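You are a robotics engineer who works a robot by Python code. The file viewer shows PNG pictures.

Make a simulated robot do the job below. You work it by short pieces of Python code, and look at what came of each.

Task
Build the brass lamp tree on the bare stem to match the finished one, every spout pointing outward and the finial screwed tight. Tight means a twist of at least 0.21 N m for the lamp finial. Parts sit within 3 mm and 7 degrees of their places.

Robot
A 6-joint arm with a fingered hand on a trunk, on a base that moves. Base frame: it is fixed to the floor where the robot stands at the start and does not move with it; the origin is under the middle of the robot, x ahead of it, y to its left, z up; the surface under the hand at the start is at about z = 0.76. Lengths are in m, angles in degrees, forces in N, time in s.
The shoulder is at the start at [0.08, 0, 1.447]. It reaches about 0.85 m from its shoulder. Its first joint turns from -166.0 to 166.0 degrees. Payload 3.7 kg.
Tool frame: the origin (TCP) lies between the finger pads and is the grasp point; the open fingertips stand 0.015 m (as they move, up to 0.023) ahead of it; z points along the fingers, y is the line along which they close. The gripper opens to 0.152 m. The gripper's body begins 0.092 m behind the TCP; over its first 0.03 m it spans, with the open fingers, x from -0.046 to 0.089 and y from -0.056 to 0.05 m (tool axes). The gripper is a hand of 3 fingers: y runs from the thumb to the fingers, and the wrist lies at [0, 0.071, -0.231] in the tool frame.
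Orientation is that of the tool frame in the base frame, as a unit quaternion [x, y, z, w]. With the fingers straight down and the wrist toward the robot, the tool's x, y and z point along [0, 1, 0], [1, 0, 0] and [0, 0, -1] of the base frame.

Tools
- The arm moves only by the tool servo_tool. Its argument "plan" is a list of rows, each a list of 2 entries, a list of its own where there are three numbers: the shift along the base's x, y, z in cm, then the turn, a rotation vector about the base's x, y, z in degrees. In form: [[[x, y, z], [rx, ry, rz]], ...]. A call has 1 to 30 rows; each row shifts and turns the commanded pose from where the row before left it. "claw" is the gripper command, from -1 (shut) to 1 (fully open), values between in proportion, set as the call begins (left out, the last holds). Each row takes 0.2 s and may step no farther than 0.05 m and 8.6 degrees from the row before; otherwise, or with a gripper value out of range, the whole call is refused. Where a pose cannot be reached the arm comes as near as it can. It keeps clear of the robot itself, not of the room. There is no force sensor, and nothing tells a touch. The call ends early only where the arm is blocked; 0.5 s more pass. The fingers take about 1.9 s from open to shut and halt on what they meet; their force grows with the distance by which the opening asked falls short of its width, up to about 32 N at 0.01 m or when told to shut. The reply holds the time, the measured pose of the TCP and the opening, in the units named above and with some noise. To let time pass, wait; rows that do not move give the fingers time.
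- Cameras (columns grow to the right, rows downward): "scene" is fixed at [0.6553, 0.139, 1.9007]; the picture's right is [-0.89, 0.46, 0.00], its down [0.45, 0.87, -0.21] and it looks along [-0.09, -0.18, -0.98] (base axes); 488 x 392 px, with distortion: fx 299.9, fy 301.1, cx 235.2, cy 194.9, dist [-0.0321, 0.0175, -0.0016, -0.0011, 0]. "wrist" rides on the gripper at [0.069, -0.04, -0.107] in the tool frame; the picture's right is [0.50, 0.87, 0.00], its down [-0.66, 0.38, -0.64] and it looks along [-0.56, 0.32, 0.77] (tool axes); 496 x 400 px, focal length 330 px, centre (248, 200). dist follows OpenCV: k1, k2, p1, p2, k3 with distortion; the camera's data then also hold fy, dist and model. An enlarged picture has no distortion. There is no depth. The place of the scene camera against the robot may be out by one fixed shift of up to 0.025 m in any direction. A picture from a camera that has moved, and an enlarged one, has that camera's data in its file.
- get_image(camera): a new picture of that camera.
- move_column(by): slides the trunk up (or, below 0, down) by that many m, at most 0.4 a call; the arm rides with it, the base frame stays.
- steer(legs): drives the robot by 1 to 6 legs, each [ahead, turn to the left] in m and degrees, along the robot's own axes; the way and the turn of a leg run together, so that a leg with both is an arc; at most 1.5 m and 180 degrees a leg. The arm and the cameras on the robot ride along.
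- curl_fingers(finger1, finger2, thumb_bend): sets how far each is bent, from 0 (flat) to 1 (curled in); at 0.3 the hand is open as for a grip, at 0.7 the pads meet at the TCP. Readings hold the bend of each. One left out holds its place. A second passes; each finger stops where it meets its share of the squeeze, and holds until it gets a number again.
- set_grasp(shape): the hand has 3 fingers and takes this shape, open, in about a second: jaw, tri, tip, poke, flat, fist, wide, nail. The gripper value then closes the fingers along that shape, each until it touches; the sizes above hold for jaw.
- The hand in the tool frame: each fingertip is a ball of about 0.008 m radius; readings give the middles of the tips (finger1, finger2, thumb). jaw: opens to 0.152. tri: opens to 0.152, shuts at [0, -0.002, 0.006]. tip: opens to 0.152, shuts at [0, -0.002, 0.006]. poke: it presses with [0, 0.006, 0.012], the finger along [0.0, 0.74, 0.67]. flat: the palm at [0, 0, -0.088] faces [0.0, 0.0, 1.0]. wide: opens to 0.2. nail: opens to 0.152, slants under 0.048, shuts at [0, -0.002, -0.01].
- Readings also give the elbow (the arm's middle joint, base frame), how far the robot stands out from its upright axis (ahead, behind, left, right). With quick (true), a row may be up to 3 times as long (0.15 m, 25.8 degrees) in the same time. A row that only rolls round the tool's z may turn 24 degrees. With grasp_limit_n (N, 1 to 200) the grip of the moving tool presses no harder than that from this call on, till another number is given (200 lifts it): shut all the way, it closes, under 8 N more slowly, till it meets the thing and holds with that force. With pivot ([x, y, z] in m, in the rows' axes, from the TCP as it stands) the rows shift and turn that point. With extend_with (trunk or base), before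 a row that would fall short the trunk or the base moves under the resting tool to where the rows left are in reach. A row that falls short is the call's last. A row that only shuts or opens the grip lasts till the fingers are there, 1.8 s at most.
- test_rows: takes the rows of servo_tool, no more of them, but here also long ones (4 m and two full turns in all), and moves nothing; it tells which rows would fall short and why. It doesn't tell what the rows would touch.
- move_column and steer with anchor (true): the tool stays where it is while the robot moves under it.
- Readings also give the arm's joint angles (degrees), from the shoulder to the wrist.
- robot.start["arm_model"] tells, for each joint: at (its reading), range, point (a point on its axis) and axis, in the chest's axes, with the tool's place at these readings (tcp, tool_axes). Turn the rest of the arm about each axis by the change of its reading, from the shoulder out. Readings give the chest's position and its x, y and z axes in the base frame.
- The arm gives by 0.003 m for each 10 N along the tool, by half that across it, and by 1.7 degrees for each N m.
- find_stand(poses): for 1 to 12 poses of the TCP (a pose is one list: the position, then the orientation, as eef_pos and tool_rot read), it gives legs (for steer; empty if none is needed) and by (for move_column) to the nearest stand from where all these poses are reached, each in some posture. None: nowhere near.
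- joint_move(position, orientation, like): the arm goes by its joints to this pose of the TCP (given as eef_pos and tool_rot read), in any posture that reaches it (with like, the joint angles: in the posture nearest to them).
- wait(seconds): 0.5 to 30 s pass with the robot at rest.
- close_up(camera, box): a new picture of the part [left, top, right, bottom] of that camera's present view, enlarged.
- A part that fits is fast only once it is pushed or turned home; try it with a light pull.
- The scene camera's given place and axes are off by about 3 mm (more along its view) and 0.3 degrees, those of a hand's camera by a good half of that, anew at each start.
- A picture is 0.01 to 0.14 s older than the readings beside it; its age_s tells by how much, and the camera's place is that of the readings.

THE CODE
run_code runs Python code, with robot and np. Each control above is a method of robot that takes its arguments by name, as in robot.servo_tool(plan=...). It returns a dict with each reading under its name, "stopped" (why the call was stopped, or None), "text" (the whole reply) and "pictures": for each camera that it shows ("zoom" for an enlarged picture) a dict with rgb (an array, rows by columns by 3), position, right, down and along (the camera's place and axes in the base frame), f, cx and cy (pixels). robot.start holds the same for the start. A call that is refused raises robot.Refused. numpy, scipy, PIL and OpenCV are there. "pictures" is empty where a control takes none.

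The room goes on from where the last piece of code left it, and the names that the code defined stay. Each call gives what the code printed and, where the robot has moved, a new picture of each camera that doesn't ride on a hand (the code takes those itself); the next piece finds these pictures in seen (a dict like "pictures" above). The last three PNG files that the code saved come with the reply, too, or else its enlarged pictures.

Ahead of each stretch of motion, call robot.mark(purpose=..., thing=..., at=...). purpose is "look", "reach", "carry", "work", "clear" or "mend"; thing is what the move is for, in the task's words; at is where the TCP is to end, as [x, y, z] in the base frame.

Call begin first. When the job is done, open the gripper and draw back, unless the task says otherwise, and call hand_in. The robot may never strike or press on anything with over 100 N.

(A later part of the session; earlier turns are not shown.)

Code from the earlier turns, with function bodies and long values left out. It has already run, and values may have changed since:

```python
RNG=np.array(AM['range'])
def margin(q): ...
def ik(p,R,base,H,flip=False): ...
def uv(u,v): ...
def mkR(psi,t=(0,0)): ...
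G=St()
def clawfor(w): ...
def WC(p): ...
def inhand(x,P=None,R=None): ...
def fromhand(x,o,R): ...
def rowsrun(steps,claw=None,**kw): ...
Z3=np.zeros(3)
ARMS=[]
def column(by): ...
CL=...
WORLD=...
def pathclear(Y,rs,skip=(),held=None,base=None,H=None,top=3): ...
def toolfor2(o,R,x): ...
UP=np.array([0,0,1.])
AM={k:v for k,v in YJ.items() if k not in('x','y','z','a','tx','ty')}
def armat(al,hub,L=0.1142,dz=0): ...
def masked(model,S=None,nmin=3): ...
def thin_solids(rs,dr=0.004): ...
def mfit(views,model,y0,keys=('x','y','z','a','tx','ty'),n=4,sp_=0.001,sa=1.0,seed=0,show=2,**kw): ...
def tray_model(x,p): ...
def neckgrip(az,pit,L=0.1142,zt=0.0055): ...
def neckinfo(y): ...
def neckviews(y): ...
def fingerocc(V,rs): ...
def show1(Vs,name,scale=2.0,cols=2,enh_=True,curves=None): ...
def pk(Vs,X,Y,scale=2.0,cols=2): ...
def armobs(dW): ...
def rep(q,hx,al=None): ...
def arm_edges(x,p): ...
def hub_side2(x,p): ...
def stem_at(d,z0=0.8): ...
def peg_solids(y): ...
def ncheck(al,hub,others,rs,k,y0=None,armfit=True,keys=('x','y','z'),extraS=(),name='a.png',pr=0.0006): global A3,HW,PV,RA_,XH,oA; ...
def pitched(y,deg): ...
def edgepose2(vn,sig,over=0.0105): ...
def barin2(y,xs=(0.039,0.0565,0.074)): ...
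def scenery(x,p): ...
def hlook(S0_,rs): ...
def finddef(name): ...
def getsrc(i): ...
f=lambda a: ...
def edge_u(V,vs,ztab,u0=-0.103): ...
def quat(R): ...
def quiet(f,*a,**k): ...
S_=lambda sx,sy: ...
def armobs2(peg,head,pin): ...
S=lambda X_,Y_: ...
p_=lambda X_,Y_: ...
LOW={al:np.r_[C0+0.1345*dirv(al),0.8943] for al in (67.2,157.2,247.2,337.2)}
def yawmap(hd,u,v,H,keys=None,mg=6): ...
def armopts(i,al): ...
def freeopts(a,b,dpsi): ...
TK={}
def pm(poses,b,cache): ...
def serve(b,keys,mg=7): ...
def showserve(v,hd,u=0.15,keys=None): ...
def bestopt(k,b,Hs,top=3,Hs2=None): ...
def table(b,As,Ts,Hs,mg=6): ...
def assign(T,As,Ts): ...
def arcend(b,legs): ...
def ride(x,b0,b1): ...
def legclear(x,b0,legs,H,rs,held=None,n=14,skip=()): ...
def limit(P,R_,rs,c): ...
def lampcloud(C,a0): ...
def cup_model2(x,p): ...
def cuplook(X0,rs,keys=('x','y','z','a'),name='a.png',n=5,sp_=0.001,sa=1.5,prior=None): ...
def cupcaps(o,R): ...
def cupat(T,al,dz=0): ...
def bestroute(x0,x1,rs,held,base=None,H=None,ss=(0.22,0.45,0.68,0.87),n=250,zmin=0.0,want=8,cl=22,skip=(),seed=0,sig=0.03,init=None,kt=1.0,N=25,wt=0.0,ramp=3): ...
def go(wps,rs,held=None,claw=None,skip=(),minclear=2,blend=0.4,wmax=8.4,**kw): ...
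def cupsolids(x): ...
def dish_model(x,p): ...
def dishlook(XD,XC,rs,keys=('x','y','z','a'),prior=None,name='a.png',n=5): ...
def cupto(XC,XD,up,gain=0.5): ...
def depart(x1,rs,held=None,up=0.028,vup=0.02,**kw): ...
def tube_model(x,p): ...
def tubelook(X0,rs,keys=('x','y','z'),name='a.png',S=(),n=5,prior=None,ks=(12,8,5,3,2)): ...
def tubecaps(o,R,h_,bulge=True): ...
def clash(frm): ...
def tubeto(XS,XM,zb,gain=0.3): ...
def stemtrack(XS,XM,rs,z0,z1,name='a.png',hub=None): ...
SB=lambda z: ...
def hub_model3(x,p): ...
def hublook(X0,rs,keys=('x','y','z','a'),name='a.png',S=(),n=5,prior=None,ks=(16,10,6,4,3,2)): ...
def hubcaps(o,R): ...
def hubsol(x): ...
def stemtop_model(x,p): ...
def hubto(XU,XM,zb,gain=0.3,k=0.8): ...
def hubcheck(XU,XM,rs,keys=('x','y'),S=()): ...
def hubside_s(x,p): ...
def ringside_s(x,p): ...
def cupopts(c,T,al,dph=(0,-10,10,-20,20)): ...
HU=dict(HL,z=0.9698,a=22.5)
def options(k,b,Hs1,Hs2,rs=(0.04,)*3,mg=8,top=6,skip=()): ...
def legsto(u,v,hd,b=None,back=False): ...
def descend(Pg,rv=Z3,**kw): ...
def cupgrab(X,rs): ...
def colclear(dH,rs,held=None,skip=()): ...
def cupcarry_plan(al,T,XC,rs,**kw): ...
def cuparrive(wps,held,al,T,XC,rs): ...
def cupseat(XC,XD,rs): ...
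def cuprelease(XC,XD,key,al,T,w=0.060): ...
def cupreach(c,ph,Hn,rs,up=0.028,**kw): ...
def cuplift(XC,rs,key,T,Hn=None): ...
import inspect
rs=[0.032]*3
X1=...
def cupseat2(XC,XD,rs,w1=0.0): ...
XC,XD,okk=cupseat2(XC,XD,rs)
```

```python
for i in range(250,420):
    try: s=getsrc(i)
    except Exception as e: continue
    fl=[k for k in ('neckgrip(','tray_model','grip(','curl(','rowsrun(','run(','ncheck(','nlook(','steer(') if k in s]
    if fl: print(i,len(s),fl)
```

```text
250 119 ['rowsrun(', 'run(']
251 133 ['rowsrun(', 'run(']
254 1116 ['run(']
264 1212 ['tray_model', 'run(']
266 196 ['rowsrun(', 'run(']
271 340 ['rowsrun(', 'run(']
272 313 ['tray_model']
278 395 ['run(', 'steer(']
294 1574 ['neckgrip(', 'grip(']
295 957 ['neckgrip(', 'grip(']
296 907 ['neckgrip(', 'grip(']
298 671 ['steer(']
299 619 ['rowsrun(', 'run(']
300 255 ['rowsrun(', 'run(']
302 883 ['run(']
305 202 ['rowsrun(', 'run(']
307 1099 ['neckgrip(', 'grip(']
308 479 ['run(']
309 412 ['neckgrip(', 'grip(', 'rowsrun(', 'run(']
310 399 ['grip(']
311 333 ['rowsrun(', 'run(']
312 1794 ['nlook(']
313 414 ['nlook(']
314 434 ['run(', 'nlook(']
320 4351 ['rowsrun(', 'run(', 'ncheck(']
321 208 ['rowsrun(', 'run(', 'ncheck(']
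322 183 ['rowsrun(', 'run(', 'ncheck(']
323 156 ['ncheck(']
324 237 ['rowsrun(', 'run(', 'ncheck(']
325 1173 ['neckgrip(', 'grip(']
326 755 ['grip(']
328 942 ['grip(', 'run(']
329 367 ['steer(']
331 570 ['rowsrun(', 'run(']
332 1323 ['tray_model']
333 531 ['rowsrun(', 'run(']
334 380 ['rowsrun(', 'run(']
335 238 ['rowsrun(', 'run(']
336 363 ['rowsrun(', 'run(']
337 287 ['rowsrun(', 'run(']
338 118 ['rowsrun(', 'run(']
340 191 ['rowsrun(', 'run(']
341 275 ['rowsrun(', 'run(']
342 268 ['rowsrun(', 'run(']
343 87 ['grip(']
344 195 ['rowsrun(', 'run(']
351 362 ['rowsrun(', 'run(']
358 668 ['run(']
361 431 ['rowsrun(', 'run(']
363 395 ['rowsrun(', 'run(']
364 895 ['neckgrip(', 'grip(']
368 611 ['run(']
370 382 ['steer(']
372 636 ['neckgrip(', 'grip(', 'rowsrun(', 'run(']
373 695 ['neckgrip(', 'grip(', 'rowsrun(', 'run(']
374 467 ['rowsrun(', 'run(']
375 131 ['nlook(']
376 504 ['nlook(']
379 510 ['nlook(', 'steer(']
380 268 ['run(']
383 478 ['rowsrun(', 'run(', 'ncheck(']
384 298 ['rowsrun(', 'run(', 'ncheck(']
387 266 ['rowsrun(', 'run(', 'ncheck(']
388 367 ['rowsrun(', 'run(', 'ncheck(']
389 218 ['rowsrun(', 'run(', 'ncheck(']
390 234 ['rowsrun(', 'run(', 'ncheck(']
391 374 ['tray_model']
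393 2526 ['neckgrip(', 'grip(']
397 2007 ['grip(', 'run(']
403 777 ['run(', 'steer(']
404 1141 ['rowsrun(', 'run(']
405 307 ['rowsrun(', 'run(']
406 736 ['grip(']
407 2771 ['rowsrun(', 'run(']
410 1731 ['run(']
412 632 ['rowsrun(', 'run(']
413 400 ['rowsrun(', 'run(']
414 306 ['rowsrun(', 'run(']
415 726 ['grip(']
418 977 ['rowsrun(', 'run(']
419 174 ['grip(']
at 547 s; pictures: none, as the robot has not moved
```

```python
for i in list(range(307,320))+list(range(321,327)): print('#---',i);print(getsrc(i))
```

```text
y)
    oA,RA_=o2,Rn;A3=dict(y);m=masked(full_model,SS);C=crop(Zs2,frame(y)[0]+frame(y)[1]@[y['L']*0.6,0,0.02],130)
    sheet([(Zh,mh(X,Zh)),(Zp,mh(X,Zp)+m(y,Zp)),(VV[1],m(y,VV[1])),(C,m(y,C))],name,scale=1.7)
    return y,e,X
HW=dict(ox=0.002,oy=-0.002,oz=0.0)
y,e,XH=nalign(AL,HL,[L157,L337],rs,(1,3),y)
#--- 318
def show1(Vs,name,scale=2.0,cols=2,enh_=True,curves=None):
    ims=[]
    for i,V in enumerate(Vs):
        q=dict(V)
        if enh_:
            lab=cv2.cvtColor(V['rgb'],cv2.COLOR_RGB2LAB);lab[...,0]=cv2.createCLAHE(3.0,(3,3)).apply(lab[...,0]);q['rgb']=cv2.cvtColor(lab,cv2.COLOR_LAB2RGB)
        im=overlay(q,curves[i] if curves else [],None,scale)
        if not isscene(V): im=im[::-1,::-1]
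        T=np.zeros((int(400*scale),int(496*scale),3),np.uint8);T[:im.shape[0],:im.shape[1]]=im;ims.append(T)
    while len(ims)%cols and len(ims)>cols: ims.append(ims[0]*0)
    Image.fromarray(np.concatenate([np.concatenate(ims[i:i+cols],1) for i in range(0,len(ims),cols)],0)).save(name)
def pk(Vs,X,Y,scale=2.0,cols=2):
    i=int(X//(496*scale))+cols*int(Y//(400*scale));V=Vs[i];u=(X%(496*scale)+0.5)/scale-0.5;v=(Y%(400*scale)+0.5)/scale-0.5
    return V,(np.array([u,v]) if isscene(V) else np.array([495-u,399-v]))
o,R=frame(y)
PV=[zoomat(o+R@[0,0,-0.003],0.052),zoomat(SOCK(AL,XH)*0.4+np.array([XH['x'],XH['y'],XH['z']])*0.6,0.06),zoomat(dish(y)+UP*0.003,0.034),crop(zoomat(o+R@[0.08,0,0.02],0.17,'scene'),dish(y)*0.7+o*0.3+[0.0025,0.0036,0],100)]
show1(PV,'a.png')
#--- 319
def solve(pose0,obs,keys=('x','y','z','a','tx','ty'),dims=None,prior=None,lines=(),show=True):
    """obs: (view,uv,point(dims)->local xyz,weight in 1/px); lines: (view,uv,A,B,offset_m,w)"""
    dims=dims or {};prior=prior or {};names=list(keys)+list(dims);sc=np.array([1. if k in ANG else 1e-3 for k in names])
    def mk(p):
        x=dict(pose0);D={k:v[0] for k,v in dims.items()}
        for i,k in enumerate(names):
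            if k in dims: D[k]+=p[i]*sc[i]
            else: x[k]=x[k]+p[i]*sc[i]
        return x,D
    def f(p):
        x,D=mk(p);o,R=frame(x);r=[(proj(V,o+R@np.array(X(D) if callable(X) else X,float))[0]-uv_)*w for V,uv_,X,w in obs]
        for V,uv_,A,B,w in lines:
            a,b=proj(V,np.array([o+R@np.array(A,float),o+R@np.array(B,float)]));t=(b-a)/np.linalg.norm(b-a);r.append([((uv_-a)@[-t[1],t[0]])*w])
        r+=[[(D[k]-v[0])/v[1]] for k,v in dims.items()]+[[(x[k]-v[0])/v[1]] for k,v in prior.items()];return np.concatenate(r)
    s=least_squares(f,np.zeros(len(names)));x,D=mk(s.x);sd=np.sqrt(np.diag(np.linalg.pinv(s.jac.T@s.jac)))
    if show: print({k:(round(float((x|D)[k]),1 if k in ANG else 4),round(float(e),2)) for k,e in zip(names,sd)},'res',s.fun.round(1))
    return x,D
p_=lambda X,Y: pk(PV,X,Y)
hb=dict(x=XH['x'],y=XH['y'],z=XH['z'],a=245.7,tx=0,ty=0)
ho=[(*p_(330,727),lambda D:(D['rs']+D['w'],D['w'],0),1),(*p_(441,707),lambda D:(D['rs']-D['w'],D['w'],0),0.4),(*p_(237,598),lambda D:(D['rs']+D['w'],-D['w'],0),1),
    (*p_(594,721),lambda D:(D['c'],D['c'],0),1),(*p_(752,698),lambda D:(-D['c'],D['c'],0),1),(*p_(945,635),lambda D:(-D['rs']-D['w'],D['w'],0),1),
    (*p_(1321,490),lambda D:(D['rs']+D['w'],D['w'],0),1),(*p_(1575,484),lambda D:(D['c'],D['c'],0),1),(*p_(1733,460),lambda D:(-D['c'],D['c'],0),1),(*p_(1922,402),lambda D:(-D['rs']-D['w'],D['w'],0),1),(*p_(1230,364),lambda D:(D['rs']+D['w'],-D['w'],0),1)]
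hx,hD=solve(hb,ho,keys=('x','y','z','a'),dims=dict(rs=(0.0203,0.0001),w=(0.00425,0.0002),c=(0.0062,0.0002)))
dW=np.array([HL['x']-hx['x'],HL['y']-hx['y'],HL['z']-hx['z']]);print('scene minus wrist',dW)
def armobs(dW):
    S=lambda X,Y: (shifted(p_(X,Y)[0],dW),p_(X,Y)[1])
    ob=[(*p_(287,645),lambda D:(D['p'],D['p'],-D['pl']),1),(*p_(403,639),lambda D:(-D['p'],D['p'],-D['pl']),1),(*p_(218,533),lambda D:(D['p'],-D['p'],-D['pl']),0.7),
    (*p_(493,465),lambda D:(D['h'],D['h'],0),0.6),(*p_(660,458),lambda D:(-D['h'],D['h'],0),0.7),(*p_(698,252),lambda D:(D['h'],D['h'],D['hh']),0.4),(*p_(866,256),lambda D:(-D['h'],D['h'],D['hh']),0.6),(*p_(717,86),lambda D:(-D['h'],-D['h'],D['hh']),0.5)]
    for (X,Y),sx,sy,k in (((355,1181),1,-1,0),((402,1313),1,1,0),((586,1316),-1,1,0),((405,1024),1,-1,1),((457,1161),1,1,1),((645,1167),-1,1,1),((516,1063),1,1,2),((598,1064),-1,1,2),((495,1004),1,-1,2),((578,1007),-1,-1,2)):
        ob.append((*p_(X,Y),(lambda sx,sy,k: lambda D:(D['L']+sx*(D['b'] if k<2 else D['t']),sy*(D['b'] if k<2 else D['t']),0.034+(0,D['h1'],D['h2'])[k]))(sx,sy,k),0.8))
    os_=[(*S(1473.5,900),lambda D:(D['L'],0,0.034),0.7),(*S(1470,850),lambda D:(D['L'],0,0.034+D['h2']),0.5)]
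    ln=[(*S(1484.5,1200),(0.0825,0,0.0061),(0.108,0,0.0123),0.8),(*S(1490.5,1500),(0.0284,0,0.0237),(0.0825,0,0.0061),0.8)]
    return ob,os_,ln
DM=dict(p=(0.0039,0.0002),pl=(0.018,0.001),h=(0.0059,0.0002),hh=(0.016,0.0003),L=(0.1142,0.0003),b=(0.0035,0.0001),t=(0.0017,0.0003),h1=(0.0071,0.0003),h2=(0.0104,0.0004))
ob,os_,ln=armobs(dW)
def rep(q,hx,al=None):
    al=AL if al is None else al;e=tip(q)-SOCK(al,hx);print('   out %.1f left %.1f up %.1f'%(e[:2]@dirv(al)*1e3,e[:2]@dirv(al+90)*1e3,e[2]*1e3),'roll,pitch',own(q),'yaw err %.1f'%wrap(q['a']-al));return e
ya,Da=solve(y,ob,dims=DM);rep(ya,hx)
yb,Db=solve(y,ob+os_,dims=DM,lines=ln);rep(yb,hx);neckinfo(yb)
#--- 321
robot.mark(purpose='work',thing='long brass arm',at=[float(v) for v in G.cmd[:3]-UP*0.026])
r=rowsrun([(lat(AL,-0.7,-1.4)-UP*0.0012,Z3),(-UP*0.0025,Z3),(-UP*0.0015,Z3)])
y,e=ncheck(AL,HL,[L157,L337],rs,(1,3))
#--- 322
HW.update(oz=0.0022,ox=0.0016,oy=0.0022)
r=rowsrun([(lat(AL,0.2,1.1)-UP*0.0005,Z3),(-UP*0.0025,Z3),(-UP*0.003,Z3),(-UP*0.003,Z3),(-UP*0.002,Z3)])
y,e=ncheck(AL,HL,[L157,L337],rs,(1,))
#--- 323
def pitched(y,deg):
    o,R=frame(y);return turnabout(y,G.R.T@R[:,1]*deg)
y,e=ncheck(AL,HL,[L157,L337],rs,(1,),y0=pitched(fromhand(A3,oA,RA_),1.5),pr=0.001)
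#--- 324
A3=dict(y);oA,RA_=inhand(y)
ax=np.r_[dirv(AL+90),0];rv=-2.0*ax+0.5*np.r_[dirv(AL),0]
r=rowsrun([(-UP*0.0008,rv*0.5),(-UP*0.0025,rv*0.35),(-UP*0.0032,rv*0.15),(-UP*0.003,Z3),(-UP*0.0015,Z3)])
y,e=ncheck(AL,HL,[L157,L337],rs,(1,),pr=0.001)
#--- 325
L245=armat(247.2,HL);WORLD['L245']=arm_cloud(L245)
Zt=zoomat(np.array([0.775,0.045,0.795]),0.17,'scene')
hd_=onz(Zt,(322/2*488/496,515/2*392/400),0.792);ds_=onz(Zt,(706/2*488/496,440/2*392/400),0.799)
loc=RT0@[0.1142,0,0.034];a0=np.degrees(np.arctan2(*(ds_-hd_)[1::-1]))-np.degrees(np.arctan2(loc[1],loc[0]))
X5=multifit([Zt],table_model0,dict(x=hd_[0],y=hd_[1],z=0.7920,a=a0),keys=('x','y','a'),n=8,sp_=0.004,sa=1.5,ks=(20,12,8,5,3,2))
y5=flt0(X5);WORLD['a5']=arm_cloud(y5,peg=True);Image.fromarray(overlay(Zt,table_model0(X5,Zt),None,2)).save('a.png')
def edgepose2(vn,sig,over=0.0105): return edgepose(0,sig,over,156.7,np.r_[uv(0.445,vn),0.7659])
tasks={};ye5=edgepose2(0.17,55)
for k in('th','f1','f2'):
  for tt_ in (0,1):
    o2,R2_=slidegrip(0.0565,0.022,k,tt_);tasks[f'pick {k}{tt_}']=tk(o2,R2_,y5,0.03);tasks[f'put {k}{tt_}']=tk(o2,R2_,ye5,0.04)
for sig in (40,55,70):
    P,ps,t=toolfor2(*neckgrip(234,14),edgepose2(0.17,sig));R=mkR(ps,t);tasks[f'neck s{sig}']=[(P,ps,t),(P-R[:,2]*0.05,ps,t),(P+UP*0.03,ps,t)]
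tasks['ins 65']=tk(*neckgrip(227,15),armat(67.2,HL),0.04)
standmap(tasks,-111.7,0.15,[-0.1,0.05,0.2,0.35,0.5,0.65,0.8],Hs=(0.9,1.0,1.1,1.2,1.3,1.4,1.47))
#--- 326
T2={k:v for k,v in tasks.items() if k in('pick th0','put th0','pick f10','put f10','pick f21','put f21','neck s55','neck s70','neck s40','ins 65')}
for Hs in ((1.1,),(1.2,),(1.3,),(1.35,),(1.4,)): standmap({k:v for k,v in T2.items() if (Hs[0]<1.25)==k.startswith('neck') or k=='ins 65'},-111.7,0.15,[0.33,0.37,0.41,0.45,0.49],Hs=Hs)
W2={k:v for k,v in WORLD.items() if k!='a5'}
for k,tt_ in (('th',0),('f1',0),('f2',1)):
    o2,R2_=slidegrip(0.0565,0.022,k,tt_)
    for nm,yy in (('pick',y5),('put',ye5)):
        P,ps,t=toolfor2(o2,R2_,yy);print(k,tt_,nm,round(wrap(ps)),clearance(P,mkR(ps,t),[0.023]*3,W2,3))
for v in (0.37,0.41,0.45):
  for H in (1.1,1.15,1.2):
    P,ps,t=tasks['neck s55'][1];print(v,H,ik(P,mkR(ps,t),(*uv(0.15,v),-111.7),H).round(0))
at 547 s; pictures: none, as the robot has not moved
```

```python
for i in [332,333]+list(range(372,393)): print('#---',i);print(getsrc(i))
```

```text
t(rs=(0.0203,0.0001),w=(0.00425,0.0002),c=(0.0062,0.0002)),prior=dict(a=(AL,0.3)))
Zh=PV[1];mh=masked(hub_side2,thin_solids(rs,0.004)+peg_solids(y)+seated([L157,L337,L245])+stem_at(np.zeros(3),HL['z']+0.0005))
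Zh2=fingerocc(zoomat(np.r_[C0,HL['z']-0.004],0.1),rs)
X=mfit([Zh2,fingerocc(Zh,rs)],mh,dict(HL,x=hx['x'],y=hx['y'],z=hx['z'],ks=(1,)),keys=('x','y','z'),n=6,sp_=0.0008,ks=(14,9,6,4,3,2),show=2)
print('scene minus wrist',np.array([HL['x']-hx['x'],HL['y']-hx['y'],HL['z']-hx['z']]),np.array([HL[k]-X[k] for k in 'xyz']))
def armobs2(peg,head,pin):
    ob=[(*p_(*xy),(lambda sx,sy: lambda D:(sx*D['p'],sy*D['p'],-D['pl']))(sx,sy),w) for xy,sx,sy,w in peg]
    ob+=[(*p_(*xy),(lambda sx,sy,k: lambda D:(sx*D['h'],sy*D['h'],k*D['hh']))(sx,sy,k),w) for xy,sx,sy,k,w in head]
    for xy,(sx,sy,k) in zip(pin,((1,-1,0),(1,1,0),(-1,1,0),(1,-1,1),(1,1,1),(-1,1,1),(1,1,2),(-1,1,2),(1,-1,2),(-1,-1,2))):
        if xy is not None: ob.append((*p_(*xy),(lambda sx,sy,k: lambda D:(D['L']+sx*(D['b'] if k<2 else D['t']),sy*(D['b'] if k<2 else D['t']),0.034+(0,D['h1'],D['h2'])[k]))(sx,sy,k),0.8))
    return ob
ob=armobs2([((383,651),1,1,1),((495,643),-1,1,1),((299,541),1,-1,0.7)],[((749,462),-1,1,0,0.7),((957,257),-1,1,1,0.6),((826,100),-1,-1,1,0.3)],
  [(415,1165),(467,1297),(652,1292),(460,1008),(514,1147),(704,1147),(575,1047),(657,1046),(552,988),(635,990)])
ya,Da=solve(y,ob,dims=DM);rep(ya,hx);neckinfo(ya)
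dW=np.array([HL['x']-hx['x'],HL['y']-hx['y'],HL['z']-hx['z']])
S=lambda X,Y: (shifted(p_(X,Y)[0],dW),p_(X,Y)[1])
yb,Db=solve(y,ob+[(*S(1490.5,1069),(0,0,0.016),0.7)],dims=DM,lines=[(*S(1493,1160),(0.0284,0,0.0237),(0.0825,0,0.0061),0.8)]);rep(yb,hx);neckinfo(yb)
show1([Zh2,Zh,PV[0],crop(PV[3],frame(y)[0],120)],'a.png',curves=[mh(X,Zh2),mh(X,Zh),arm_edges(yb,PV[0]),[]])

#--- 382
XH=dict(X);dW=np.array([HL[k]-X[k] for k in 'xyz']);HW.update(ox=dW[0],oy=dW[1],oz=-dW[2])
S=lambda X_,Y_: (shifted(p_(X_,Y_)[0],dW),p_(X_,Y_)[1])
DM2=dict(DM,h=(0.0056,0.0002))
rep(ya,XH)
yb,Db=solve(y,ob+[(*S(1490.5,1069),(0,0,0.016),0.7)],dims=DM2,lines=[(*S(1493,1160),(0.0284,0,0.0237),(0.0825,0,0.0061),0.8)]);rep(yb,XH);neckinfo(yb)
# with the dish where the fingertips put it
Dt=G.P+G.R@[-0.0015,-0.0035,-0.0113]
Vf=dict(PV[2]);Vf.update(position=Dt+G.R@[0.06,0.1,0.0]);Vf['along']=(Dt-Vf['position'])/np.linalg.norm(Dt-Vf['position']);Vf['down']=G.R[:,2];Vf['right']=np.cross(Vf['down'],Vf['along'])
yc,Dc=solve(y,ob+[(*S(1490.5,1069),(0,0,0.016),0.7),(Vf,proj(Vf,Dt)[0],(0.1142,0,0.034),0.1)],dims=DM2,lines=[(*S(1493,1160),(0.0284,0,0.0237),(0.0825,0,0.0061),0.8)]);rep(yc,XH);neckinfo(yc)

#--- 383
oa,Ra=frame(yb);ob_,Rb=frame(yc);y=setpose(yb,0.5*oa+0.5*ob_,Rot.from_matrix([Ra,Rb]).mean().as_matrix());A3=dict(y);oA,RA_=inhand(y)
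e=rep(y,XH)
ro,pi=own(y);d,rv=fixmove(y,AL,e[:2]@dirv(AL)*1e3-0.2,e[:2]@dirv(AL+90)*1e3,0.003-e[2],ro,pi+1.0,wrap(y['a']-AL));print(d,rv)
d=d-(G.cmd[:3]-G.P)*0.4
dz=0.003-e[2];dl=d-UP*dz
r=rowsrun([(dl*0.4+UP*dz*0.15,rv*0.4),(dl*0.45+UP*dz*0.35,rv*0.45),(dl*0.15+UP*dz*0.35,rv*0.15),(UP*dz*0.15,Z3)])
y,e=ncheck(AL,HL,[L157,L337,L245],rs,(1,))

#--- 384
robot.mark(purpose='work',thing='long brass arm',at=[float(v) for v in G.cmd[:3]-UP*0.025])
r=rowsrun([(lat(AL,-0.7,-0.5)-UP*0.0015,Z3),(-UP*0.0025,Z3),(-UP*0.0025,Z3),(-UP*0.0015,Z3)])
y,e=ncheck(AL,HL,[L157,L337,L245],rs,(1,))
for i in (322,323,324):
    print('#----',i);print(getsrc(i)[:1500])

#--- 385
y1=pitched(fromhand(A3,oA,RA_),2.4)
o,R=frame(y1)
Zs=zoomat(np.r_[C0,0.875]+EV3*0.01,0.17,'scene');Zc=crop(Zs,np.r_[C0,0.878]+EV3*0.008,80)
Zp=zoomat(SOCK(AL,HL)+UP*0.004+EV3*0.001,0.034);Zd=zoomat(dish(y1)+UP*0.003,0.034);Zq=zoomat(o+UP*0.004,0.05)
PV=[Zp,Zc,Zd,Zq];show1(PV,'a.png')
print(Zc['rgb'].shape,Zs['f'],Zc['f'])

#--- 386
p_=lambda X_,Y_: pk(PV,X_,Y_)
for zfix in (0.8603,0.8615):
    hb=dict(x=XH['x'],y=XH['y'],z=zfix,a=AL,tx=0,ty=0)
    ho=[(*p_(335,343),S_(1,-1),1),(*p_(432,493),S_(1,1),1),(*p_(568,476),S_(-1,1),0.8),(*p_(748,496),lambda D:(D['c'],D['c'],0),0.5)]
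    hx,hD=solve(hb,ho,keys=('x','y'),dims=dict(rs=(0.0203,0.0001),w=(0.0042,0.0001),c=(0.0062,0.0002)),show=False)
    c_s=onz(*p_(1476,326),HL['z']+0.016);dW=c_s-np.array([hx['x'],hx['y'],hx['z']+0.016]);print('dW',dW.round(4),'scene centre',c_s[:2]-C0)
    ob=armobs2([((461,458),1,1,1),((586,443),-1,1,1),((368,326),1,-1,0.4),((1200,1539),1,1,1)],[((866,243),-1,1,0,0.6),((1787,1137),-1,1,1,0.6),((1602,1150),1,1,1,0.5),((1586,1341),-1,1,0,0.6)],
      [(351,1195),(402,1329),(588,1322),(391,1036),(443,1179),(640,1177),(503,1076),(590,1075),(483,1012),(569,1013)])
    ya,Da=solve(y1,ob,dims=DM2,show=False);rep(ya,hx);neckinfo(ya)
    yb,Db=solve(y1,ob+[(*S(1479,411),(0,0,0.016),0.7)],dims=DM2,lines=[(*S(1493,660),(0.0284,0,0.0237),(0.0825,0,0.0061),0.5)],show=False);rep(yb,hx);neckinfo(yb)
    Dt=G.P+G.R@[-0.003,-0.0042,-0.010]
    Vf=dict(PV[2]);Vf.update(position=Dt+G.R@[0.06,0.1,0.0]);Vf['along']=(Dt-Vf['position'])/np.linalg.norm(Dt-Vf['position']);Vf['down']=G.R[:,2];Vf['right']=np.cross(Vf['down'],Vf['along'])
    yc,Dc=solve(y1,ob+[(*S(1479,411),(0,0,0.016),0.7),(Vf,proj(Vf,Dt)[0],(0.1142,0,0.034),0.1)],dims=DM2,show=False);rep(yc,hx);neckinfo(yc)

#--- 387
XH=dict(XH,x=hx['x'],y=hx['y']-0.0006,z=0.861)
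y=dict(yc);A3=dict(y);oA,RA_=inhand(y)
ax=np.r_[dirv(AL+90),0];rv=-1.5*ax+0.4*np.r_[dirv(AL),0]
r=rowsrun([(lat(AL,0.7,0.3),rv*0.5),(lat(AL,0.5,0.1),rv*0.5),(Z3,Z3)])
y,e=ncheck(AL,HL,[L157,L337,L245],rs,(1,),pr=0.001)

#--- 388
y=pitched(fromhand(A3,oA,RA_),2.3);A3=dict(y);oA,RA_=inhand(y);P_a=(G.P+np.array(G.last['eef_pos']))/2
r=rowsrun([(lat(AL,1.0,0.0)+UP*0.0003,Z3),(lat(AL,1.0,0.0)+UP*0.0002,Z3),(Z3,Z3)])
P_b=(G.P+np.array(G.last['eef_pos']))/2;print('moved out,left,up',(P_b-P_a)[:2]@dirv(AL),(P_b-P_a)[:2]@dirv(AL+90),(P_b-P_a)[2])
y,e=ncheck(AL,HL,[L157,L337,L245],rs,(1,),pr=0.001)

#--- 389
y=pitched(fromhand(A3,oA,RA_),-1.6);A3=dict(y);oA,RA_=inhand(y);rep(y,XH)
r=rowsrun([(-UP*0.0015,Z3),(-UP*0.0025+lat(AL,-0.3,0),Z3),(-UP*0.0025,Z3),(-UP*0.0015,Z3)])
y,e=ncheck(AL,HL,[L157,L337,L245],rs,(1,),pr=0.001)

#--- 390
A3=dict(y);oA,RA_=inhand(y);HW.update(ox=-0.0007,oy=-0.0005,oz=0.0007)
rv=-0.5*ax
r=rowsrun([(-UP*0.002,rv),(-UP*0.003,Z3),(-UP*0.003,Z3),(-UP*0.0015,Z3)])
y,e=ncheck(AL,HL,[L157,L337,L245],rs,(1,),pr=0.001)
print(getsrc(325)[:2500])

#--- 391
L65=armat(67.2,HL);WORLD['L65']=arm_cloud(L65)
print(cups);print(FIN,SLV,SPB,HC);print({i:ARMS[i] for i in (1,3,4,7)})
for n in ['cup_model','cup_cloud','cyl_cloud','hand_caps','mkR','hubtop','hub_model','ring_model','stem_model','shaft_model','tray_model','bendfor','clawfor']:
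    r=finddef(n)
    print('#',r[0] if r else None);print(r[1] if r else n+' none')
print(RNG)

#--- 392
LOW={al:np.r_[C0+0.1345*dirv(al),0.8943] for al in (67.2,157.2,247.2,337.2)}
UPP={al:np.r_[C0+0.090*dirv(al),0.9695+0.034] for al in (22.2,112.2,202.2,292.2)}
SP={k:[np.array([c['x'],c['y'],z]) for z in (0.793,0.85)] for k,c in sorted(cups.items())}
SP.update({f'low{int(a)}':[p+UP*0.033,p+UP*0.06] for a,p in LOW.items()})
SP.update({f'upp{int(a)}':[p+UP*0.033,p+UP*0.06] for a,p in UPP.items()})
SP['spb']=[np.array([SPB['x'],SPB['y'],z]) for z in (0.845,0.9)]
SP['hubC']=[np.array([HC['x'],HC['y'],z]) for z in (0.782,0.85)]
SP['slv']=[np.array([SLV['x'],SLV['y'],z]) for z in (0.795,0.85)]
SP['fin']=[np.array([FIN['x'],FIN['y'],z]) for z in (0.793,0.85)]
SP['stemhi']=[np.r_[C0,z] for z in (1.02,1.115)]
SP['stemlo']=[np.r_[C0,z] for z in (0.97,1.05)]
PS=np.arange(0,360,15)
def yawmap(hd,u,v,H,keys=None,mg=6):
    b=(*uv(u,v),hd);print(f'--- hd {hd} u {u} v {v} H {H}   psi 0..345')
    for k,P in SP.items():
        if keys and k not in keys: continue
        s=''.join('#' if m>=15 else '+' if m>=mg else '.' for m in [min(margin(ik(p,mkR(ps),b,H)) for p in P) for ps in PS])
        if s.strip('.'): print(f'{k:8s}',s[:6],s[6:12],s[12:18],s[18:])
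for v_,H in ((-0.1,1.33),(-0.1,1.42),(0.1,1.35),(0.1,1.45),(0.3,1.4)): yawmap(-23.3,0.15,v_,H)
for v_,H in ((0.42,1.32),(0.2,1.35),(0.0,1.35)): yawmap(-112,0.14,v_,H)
at 547 s; pictures: none, as the robot has not moved
```

```python
for i in (308,309,310,311,372,373,374,375): print('#---',i);print(getsrc(i))
print(CL)
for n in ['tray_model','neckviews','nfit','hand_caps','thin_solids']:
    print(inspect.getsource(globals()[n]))
```

```text
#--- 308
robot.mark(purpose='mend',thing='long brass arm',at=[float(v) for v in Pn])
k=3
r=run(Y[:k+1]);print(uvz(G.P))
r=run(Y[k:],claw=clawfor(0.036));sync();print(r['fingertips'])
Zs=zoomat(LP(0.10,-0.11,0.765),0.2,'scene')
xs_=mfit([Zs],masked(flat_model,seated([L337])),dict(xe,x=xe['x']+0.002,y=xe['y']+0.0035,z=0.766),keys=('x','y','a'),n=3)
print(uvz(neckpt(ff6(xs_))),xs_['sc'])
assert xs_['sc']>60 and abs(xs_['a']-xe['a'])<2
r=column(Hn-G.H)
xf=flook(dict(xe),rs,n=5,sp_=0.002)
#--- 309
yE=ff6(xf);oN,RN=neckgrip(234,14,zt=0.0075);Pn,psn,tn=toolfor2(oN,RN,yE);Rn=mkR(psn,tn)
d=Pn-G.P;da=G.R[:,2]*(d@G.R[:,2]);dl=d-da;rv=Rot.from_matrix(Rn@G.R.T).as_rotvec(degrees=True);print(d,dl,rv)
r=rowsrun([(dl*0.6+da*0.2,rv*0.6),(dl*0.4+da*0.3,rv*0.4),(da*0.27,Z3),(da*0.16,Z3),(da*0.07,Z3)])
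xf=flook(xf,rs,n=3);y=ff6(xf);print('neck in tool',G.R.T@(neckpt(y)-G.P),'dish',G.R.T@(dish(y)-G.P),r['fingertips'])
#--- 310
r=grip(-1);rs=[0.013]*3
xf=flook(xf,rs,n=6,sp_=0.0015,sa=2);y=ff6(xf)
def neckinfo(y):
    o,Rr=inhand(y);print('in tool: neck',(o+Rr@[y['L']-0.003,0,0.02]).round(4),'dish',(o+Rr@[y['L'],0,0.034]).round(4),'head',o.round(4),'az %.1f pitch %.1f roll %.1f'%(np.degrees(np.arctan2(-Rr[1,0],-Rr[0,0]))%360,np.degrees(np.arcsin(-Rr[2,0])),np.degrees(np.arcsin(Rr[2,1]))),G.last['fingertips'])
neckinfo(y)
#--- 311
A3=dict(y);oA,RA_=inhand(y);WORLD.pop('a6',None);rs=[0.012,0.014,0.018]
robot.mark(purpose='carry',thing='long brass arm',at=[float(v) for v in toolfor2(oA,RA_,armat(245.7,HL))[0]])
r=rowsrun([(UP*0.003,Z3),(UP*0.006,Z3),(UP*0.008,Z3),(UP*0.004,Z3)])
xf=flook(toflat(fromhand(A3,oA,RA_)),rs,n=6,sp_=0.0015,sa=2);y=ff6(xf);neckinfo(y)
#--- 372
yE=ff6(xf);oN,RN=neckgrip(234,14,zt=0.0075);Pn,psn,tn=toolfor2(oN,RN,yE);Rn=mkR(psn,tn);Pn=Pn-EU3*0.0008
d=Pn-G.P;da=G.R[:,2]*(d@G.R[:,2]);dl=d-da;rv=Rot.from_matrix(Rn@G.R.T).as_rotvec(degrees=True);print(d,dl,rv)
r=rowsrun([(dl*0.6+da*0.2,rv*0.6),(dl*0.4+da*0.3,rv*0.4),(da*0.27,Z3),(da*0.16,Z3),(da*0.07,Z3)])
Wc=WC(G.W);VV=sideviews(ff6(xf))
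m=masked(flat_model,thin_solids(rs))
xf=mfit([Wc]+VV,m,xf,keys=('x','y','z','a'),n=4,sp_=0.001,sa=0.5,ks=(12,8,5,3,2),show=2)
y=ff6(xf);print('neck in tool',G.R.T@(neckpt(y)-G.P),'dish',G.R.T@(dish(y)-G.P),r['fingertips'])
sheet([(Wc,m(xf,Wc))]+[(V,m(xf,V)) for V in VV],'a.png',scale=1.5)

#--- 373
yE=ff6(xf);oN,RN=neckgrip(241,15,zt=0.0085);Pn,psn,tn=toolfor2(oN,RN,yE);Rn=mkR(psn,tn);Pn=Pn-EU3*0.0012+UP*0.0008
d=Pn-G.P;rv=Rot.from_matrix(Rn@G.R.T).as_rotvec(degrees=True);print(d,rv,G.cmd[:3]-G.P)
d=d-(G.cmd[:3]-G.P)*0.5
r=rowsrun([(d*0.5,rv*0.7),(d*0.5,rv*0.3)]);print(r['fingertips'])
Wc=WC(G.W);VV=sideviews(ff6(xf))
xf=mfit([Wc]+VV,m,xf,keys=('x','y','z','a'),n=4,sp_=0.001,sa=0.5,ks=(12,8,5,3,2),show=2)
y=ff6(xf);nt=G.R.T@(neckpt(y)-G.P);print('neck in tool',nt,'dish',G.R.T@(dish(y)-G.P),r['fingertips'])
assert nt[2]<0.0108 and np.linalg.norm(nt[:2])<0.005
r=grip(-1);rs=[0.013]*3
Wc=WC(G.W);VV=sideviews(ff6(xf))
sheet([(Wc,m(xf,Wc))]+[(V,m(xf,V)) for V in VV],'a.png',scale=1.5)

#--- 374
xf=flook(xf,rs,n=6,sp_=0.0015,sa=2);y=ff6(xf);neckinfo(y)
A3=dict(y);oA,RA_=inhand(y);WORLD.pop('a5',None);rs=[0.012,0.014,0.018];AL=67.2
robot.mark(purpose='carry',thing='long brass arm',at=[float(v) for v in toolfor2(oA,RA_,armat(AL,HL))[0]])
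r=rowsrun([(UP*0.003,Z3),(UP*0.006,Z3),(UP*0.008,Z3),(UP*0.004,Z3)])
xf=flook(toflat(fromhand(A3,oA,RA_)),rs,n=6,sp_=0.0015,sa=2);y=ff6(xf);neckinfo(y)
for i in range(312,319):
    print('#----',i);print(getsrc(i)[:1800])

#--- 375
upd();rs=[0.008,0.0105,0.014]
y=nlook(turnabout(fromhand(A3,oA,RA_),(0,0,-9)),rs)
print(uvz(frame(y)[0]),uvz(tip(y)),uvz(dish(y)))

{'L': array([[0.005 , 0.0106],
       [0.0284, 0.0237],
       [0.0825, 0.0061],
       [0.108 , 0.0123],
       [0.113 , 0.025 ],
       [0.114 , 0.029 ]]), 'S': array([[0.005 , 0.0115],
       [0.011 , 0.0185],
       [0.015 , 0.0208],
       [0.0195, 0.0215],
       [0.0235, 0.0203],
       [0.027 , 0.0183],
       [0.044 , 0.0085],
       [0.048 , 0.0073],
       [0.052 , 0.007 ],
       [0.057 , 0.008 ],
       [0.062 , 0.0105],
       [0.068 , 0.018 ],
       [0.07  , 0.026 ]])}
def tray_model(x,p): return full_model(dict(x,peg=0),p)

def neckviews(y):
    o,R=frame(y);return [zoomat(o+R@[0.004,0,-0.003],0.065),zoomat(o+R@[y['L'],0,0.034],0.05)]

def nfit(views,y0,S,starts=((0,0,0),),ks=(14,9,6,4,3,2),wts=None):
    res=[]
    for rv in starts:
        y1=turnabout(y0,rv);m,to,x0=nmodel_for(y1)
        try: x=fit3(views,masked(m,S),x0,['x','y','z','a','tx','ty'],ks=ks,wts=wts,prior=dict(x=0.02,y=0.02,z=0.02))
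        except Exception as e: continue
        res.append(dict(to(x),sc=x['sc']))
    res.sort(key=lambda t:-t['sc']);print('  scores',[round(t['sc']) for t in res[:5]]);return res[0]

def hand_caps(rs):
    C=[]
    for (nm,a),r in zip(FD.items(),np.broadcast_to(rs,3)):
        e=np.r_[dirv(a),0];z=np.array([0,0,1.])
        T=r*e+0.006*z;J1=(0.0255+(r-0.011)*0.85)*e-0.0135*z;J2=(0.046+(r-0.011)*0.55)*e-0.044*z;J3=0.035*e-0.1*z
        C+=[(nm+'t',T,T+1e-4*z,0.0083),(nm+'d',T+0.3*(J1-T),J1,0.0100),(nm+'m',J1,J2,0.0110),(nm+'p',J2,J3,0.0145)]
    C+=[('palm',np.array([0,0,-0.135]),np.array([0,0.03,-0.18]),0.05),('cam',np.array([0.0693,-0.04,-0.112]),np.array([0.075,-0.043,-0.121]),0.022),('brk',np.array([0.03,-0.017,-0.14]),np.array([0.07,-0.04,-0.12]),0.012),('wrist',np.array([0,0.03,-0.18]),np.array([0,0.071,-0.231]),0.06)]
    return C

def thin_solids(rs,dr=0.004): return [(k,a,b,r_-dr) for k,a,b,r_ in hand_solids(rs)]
at 547 s; pictures: none, as the robot has not moved
```

```python
b3=(*uv(0.155,0.16),-23.0)
Hs=(1.25,1.29,1.33,1.37,1.41,1.44,1.47)
def opt2(k,b,Hs,rs=(0.026,)*3,mg=7):
    for a,c,tag in TK[k]:
        A=[(H,round(min(margin(ik(p,mkR(ps,t),b,H)) for p,ps,t in a))) for H in Hs];B=[(H,round(min(margin(ik(p,mkR(ps,t),b,H)) for p,ps,t in c))) for H in Hs]
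        A=[x for x in A if x[1]>=mg];B=[x for x in B if x[1]>=mg]
        if A and B:
            ca=quiet(pathclear,np.array([np.r_[a[0][0],a[0][1],a[0][2]]]*2),rs,(k[0],),None,b,A[0][0])[:1];cb=quiet(pathclear,np.array([np.r_[c[0][0],c[0][1],c[0][2]]]*2),rs,(),None,b,B[0][0])[:1]
            print(k,tag,'j7',round(ik(a[0][0],mkR(*a[0][1:]),b,A[0][0])[6]),round(ik(c[0][0],mkR(*c[0][1:]),b,B[0][0])[6]),'pick',A,ca,'place',B,cb)
for a_ in ('arm1','arm3','arm4','arm7'):
    for s_ in ('sock22','sock112','sock202','sock292'): opt2((a_,s_),b3,Hs)
```

```text
('arm1', 'sock22') 70 j7 18 120 pick [(1.47, 13)] [(50.7, 'arm3', 'f1m', 1)] place [(1.44, 11), (1.47, 16)] [(39.9, 'hubU', 'f1t', 1)]
('arm1', 'sock112') 230 j7 -128 -146 pick [(1.25, 25), (1.29, 32), (1.33, 39), (1.37, 45), (1.41, 52), (1.44, 57), (1.47, 48)] [(30.3, 'arm3', 'f2m', 1)] place [(1.37, 12), (1.41, 16), (1.44, 20), (1.47, 24)] [(39.8, 'hubU', 'tht', 1)]
('arm1', 'sock202') 230 j7 -128 124 pick [(1.25, 25), (1.29, 32), (1.33, 39), (1.37, 45), (1.41, 52), (1.44, 57), (1.47, 48)] [(30.3, 'arm3', 'f2m', 1)] place [(1.37, 8), (1.41, 12), (1.44, 15), (1.47, 18)] [(40.1, 'hubU', 'tht', 1)]
('arm1', 'sock292') 70 j7 18 -164 pick [(1.47, 13)] [(50.7, 'arm3', 'f1m', 1)] place [(1.37, 7), (1.41, 8), (1.44, 9), (1.47, 11)] [(40.1, 'hubU', 'f1t', 1)]
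('arm3', 'sock22') 70 j7 31 120 pick [(1.44, 11)] [(12.3, 'arm4', 'f1d', 1)] place [(1.44, 11), (1.47, 16)] [(39.9, 'hubU', 'f1t', 1)]
('arm3', 'sock112') 230 j7 -117 -146 pick [(1.25, 20), (1.29, 26), (1.33, 32), (1.37, 37), (1.41, 43), (1.44, 48), (1.47, 37)] [(-7.9, 'arm4', 'f2d', 1)] place [(1.37, 12), (1.41, 16), (1.44, 20), (1.47, 24)] [(39.8, 'hubU', 'tht', 1)]
('arm3', 'sock202') 230 j7 -117 124 pick [(1.25, 20), (1.29, 26), (1.33, 32), (1.37, 37), (1.41, 43), (1.44, 48), (1.47, 37)] [(-7.9, 'arm4', 'f2d', 1)] place [(1.37, 8), (1.41, 12), (1.44, 15), (1.47, 18)] [(40.1, 'hubU', 'tht', 1)]
('arm3', 'sock292') 70 j7 31 -164 pick [(1.44, 11)] [(12.3, 'arm4', 'f1d', 1)] place [(1.37, 7), (1.41, 8), (1.44, 9), (1.47, 11)] [(40.1, 'hubU', 'f1t', 1)]
('arm4', 'sock22') 70 j7 38 120 pick [(1.41, 8), (1.44, 16)] [(-8.0, 'arm3', 'f2d', 1)] place [(1.44, 11), (1.47, 16)] [(39.9, 'hubU', 'f1t', 1)]
('arm4', 'sock112') 230 j7 -112 -146 pick [(1.25, 18), (1.29, 23), (1.33, 29), (1.37, 35), (1.41, 40), (1.44, 40), (1.47, 25)] [(12.2, 'arm3', 'thd', 1)] place [(1.37, 12), (1.41, 16), (1.44, 20), (1.47, 24)] [(39.8, 'hubU', 'tht', 1)]
('arm4', 'sock202') 230 j7 -112 124 pick [(1.25, 18), (1.29, 23), (1.33, 29), (1.37, 35), (1.41, 40), (1.44, 40), (1.47, 25)] [(12.2, 'arm3', 'thd', 1)] place [(1.37, 8), (1.41, 12), (1.44, 15), (1.47, 18)] [(40.1, 'hubU', 'tht', 1)]
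('arm4', 'sock292') 70 j7 38 -164 pick [(1.41, 8), (1.44, 16)] [(-8.0, 'arm3', 'f2d', 1)] place [(1.37, 7), (1.41, 8), (1.44, 9), (1.47, 11)] [(40.1, 'hubU', 'f1t', 1)]
('arm7', 'sock22') 70 j7 54 120 pick [(1.33, 9)] [(66.6, 'arm4', 'f2p', 1)] place [(1.44, 11), (1.47, 16)] [(39.9, 'hubU', 'f1t', 1)]
('arm7', 'sock112') 230 j7 -95 -146 pick [(1.25, 17), (1.29, 22), (1.33, 27), (1.37, 22)] [(90.5, 'arm4', 'thp', 1)] place [(1.37, 12), (1.41, 16), (1.44, 20), (1.47, 24)] [(39.8, 'hubU', 'tht', 1)]
('arm7', 'sock202') 230 j7 -95 124 pick [(1.25, 17), (1.29, 22), (1.33, 27), (1.37, 22)] [(90.5, 'arm4', 'thp', 1)] place [(1.37, 8), (1.41, 12), (1.44, 15), (1.47, 18)] [(40.1, 'hubU', 'tht', 1)]
('arm7', 'sock292') 70 j7 54 -164 pick [(1.33, 9)] [(66.6, 'arm4', 'f2p', 1)] place [(1.37, 7), (1.41, 8), (1.44, 9), (1.47, 11)] [(40.1, 'hubU', 'f1t', 1)]
at 547 s; pictures: none, as the robot has not moved
```

```python
for a_ in ('arm1','arm3','arm4','arm7'):
    for s_ in ('sock22','sock112','sock202','sock292'): opt2((a_,s_),G.base,(1.21,)+Hs)
print('--- where sockets 22 / 292 work with the usual grip')
for s_ in ('sock22','sock292'):
    c=[c for a,c,tag in TK[('arm1',s_)] if tag==230][0]
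    for hd in (-23,-50,-80,5,35):
        print(s_,hd,[ (v,)+max((round(min(margin(ik(p,mkR(ps,t),(*uv(0.155,v),hd),H)) for p,ps,t in c)),H) for H in (1.2,1.27,1.33,1.37,1.41,1.47)) for v in (-0.2,-0.1,0.03,0.1,0.16,0.22,0.3)])
print(RNG)
```

```text
('arm1', 'sock22') 70 j7 40 137 pick [(1.41, 7), (1.44, 14)] [(50.7, 'arm3', 'f1m', 1)] place [(1.44, 8), (1.47, 14)] [(39.9, 'hubU', 'f1t', 1)]
('arm1', 'sock112') 230 j7 -118 -119 pick [(1.21, 12), (1.25, 17), (1.29, 22), (1.33, 28), (1.37, 33), (1.41, 39), (1.44, 44), (1.47, 30)] [(30.3, 'arm3', 'f2m', 1)] place [(1.44, 8), (1.47, 12)] [(39.8, 'hubU', 'tht', 1)]
('arm1', 'sock202') 230 j7 -118 129 pick [(1.21, 12), (1.25, 17), (1.29, 22), (1.33, 28), (1.37, 33), (1.41, 39), (1.44, 44), (1.47, 30)] [(30.3, 'arm3', 'f2m', 1)] place [(1.44, 10), (1.47, 14)] [(40.1, 'hubU', 'tht', 1)]
('arm1', 'sock292') 70 j7 40 -158 pick [(1.41, 7), (1.44, 14)] [(50.7, 'arm3', 'f1m', 1)] place [(1.37, 7), (1.41, 13), (1.44, 16), (1.47, 17)] [(40.1, 'hubU', 'f1t', 1)]
('arm3', 'sock22') 70 j7 50 137 pick [(1.37, 8), (1.41, 12)] [(12.3, 'arm4', 'f1d', 1)] place [(1.44, 8), (1.47, 14)] [(39.9, 'hubU', 'f1t', 1)]
('arm3', 'sock112') 230 j7 -107 -119 pick [(1.21, 10), (1.25, 15), (1.29, 20), (1.33, 25), (1.37, 30), (1.41, 30)] [(-7.9, 'arm4', 'f2d', 1)] place [(1.44, 8), (1.47, 12)] [(39.8, 'hubU', 'tht', 1)]
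('arm3', 'sock202') 230 j7 -107 129 pick [(1.21, 10), (1.25, 15), (1.29, 20), (1.33, 25), (1.37, 30), (1.41, 30)] [(-7.9, 'arm4', 'f2d', 1)] place [(1.44, 10), (1.47, 14)] [(40.1, 'hubU', 'tht', 1)]
('arm3', 'sock292') 70 j7 50 -158 pick [(1.37, 8), (1.41, 12)] [(12.3, 'arm4', 'f1d', 1)] place [(1.37, 7), (1.41, 13), (1.44, 16), (1.47, 17)] [(40.1, 'hubU', 'f1t', 1)]
('arm4', 'sock22') 70 j7 56 137 pick [(1.33, 7), (1.37, 14)] [(-8.0, 'arm3', 'f2d', 1)] place [(1.44, 8), (1.47, 14)] [(39.9, 'hubU', 'f1t', 1)]
('arm4', 'sock112') 230 j7 -101 -119 pick [(1.21, 11), (1.25, 15), (1.29, 20), (1.33, 25), (1.37, 28)] [(12.2, 'arm3', 'thd', 1)] place [(1.44, 8), (1.47, 12)] [(39.8, 'hubU', 'tht', 1)]
('arm4', 'sock202') 230 j7 -101 129 pick [(1.21, 11), (1.25, 15), (1.29, 20), (1.33, 25), (1.37, 28)] [(12.2, 'arm3', 'thd', 1)] place [(1.44, 10), (1.47, 14)] [(40.1, 'hubU', 'tht', 1)]
('arm4', 'sock292') 70 j7 56 -158 pick [(1.33, 7), (1.37, 14)] [(-8.0, 'arm3', 'f2d', 1)] place [(1.37, 7), (1.41, 13), (1.44, 16), (1.47, 17)] [(40.1, 'hubU', 'f1t', 1)]
--- where sockets 22 / 292 work with the usual grip
sock22 -23 [(-0.2, -39, 1.47), (-0.1, -39, 1.47), (0.03, -30, 1.47), (0.1, -22, 1.47), (0.16, -12, 1.47), (0.22, -16, 1.37), (0.3, -99, 1.47)]
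sock22 -50 [(-0.2, -36, 1.47), (-0.1, -39, 1.47), (0.03, -32, 1.47), (0.1, -25, 1.47), (0.16, -17, 1.47), (0.22, -16, 1.41), (0.3, -99, 1.47)]
sock22 -80 [(-0.2, -38, 1.41), (-0.1, -33, 1.47), (0.03, -30, 1.47), (0.1, -23, 1.47), (0.16, -26, 1.41), (0.22, -22, 1.37), (0.3, -99, 1.47)]
sock22 5 [(-0.2, -39, 1.47), (-0.1, -36, 1.47), (0.03, -24, 1.47), (0.1, -14, 1.47), (0.16, -13, 1.41), (0.22, -15, 1.27), (0.3, -99, 1.47)]
sock22 35 [(-0.2, -33, 1.47), (-0.1, -29, 1.47), (0.03, -25, 1.41), (0.1, -19, 1.37), (0.16, -99, 1.47), (0.22, -99, 1.47), (0.3, -99, 1.47)]
sock292 -23 [(-0.2, -15, 1.47), (-0.1, -18, 1.47), (0.03, -23, 1.37), (0.1, -99, 1.47), (0.16, -99, 1.47), (0.22, -99, 1.47), (0.3, -99, 1.47)]
sock292 -50 [(-0.2, -11, 1.47), (-0.1, -16, 1.47), (0.03, -20, 1.41), (0.1, -99, 1.47), (0.16, -99, 1.47), (0.22, -99, 1.47), (0.3, -99, 1.47)]
sock292 -80 [(-0.2, -6, 1.47), (-0.1, -12, 1.47), (0.03, -17, 1.41), (0.1, -99, 1.47), (0.16, -99, 1.47), (0.22, -99, 1.47), (0.3, -99, 1.47)]
sock292 5 [(-0.2, -15, 1.47), (-0.1, -15, 1.47), (0.03, -99, 1.47), (0.1, -99, 1.47), (0.16, -99, 1.47), (0.22, -99, 1.47), (0.3, -99, 1.47)]
sock292 35 [(-0.2, -12, 1.47), (-0.1, -15, 1.41), (0.03, -99, 1.47), (0.1, -99, 1.47), (0.16, -99, 1.47), (0.22, -99, 1.47), (0.3, -99, 1.47)]
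[[-164.  164.]
 [ -66.  124.]
 [   0.    0.]
 [   2.  147.]
 [-164.  164.]
 [-115.   55.]
 [-172.  172.]]
at 547 s; pictures: none, as the robot has not moved
```

```python
LS=0.0697
def trayarm(i): return dict(AM,**{k:ARMS[i][k] for k in ('x','y','a')},z=0.7857,tx=0,ty=0,L=LS)
print(AM,ARMS[1])
y1_=trayarm(1);oN,RN=neckgrip(71,14,L=LS,zt=0.008);Pn,psn,tn=toolfor2(oN,RN,y1_);print(Pn,psn,tn)
for H_ in (1.43,1.44,1.45,1.46): print(H_,[round(margin(ik(Pn+UP*d,mkR(psn,tn),G.base,H_))) for d in (0,0.025,0.045)],ik(Pn,mkR(psn,tn),G.base,H_).round(0))
Pf,psf,tf=toolfor2(oN,RN,armat(292.4,HU,LS))
for H_ in (1.43,1.44,1.45,1.46): print(H_,[round(margin(ik(Pf+UP*d,mkR(psf,tf),G.base,H_))) for d in (0,0.025,0.045)],ik(Pf,mkR(psf,tf),G.base,H_).round(0))
rs=[0.037]*3;dH=1.445-G.H
colclear(dH,rs)
x0=G.cmd.copy();x0[2]+=dH
wps=bestroute(x0,np.r_[Pn+UP*0.045,psn,tn],rs,None,H=1.445,n=600,cl=35,want=8,kt=0.6,wt=0.1,ramp=4)
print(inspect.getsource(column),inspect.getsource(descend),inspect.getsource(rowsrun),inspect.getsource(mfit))
```

```text
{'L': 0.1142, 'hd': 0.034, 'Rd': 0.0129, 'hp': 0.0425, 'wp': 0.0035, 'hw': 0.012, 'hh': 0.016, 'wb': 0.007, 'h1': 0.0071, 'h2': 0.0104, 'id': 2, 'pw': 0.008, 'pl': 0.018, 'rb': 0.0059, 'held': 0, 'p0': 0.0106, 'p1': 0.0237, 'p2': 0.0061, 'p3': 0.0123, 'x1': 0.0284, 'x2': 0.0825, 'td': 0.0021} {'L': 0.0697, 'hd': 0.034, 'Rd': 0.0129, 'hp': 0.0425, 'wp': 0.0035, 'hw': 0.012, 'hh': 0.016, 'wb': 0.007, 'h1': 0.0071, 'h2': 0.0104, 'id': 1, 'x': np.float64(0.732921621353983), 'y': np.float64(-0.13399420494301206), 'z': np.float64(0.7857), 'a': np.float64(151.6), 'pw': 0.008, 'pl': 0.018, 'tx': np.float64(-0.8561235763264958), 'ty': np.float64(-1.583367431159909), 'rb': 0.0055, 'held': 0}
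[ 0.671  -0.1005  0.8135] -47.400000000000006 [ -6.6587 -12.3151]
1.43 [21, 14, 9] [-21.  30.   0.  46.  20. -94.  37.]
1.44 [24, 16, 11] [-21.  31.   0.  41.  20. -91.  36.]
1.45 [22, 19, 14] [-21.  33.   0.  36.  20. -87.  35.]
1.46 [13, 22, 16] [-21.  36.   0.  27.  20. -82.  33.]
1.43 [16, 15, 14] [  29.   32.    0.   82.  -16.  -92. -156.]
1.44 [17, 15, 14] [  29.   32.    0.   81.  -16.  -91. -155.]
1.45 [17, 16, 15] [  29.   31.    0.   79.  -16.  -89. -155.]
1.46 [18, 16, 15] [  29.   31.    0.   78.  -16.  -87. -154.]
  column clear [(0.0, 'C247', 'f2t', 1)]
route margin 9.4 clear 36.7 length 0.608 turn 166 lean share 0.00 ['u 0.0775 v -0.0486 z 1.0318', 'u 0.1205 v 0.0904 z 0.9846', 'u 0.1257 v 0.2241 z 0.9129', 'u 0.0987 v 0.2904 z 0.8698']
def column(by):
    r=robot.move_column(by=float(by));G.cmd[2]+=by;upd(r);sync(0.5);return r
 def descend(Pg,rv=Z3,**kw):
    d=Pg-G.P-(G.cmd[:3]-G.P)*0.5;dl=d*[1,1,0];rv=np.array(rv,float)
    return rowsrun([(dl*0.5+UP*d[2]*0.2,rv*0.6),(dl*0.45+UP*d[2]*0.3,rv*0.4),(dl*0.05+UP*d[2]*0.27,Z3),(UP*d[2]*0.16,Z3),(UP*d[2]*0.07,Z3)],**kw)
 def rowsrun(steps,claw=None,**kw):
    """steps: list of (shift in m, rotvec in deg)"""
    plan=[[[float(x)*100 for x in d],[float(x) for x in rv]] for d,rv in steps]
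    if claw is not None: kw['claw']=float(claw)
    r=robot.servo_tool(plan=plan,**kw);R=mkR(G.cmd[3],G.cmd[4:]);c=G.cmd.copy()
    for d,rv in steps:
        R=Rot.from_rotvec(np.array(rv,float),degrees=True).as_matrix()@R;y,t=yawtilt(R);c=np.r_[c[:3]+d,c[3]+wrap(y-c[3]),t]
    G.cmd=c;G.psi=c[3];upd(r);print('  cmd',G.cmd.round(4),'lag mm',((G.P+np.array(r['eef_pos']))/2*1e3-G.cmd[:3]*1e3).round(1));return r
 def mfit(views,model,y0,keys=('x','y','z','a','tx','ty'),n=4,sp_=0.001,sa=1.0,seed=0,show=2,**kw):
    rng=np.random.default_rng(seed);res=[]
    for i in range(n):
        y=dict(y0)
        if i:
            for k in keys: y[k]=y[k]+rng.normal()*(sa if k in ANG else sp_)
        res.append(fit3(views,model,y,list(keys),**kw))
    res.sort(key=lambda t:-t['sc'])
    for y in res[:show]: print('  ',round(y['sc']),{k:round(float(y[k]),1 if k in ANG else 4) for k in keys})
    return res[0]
at 547 s; pictures: none, as the robot has not moved
```

```python
robot.mark(purpose='clear',thing='cup',at=[float(v) for v in G.cmd[:3]+UP*dH])
column(dH)
robot.mark(purpose='reach',thing='short copper-tier arm',at=[float(v) for v in Pn])
go(wps,rs,claw=clawfor(0.040),grasp_limit_n=200);rs=[0.028]*3
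def trlook(y0,rs,keys=('x','y','z','a'),name='a.png',n=6,sp_=0.0015,sa=1.0,**kw):
    Wc=WC(G.W);VV=[fingerocc(V,rs) for V in neckviews(y0)];m=masked(tray_model,thin_solids(rs,0.004))
    y=mfit([Wc]+VV,m,y0,keys=keys,n=n,sp_=sp_,sa=sa,ks=(16,10,6,4,3,2),show=2,**kw);neckinfo(y)
    if name: show1([Wc]+VV,name,curves=[m(y,V) for V in [Wc]+VV],scale=1.25,cols=3)
    return y
yT=trlook(y1_,rs)
```

```text
t=547.9 P=[ 0.3743 -0.5257  0.9714] psi=-213.0 tilt=[ 0.4 -0.1] w=0.0575 H=1.444 q=[50, 23, 0, 87, 28, -81, 138]
  lag mm/deg [-0.3  1.2 -2.1] [ 0.18 -0.13  0.09]
rows 22 min margin 9.2 end margin 12.3 max joint step 6.1 max tilt 14.0
  clear mm [(26.6, 'arm1', 'tht', 22), (35.2, 'stem', 'f2m', 6), (36.9, 'C247', 'f1t', 1)]
t=552.7 P=[ 0.6691 -0.1015  0.8568] psi=-47.7 tilt=[ -6.8 -12.3] w=0.0401 H=1.445 q=[-21, 27, 0, 58, 21, -102, 40]
  lag mm/deg [-1.1 -1.3 -1.5] [-0.24 -0.14 -0.02]
   83 {'x': 0.7313, 'y': -0.1354, 'z': 0.7833, 'a': 151.0}
   70 {'x': 0.7312, 'y': -0.1338, 'z': 0.7858, 'a': 151.5}
in tool: neck [-0.0025 -0.0086  0.0529] dish [-0.0023 -0.0082  0.0386] head [0.0168 0.0481 0.0885] az 71.3 pitch 14.1 roll -0.0 [[0.0241, 0.0141, 0.0062], [-0.0239, 0.0144, 0.006], [-0.0003, -0.0276, 0.0061]]
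at 553 s; pictures: scene, a.png
```

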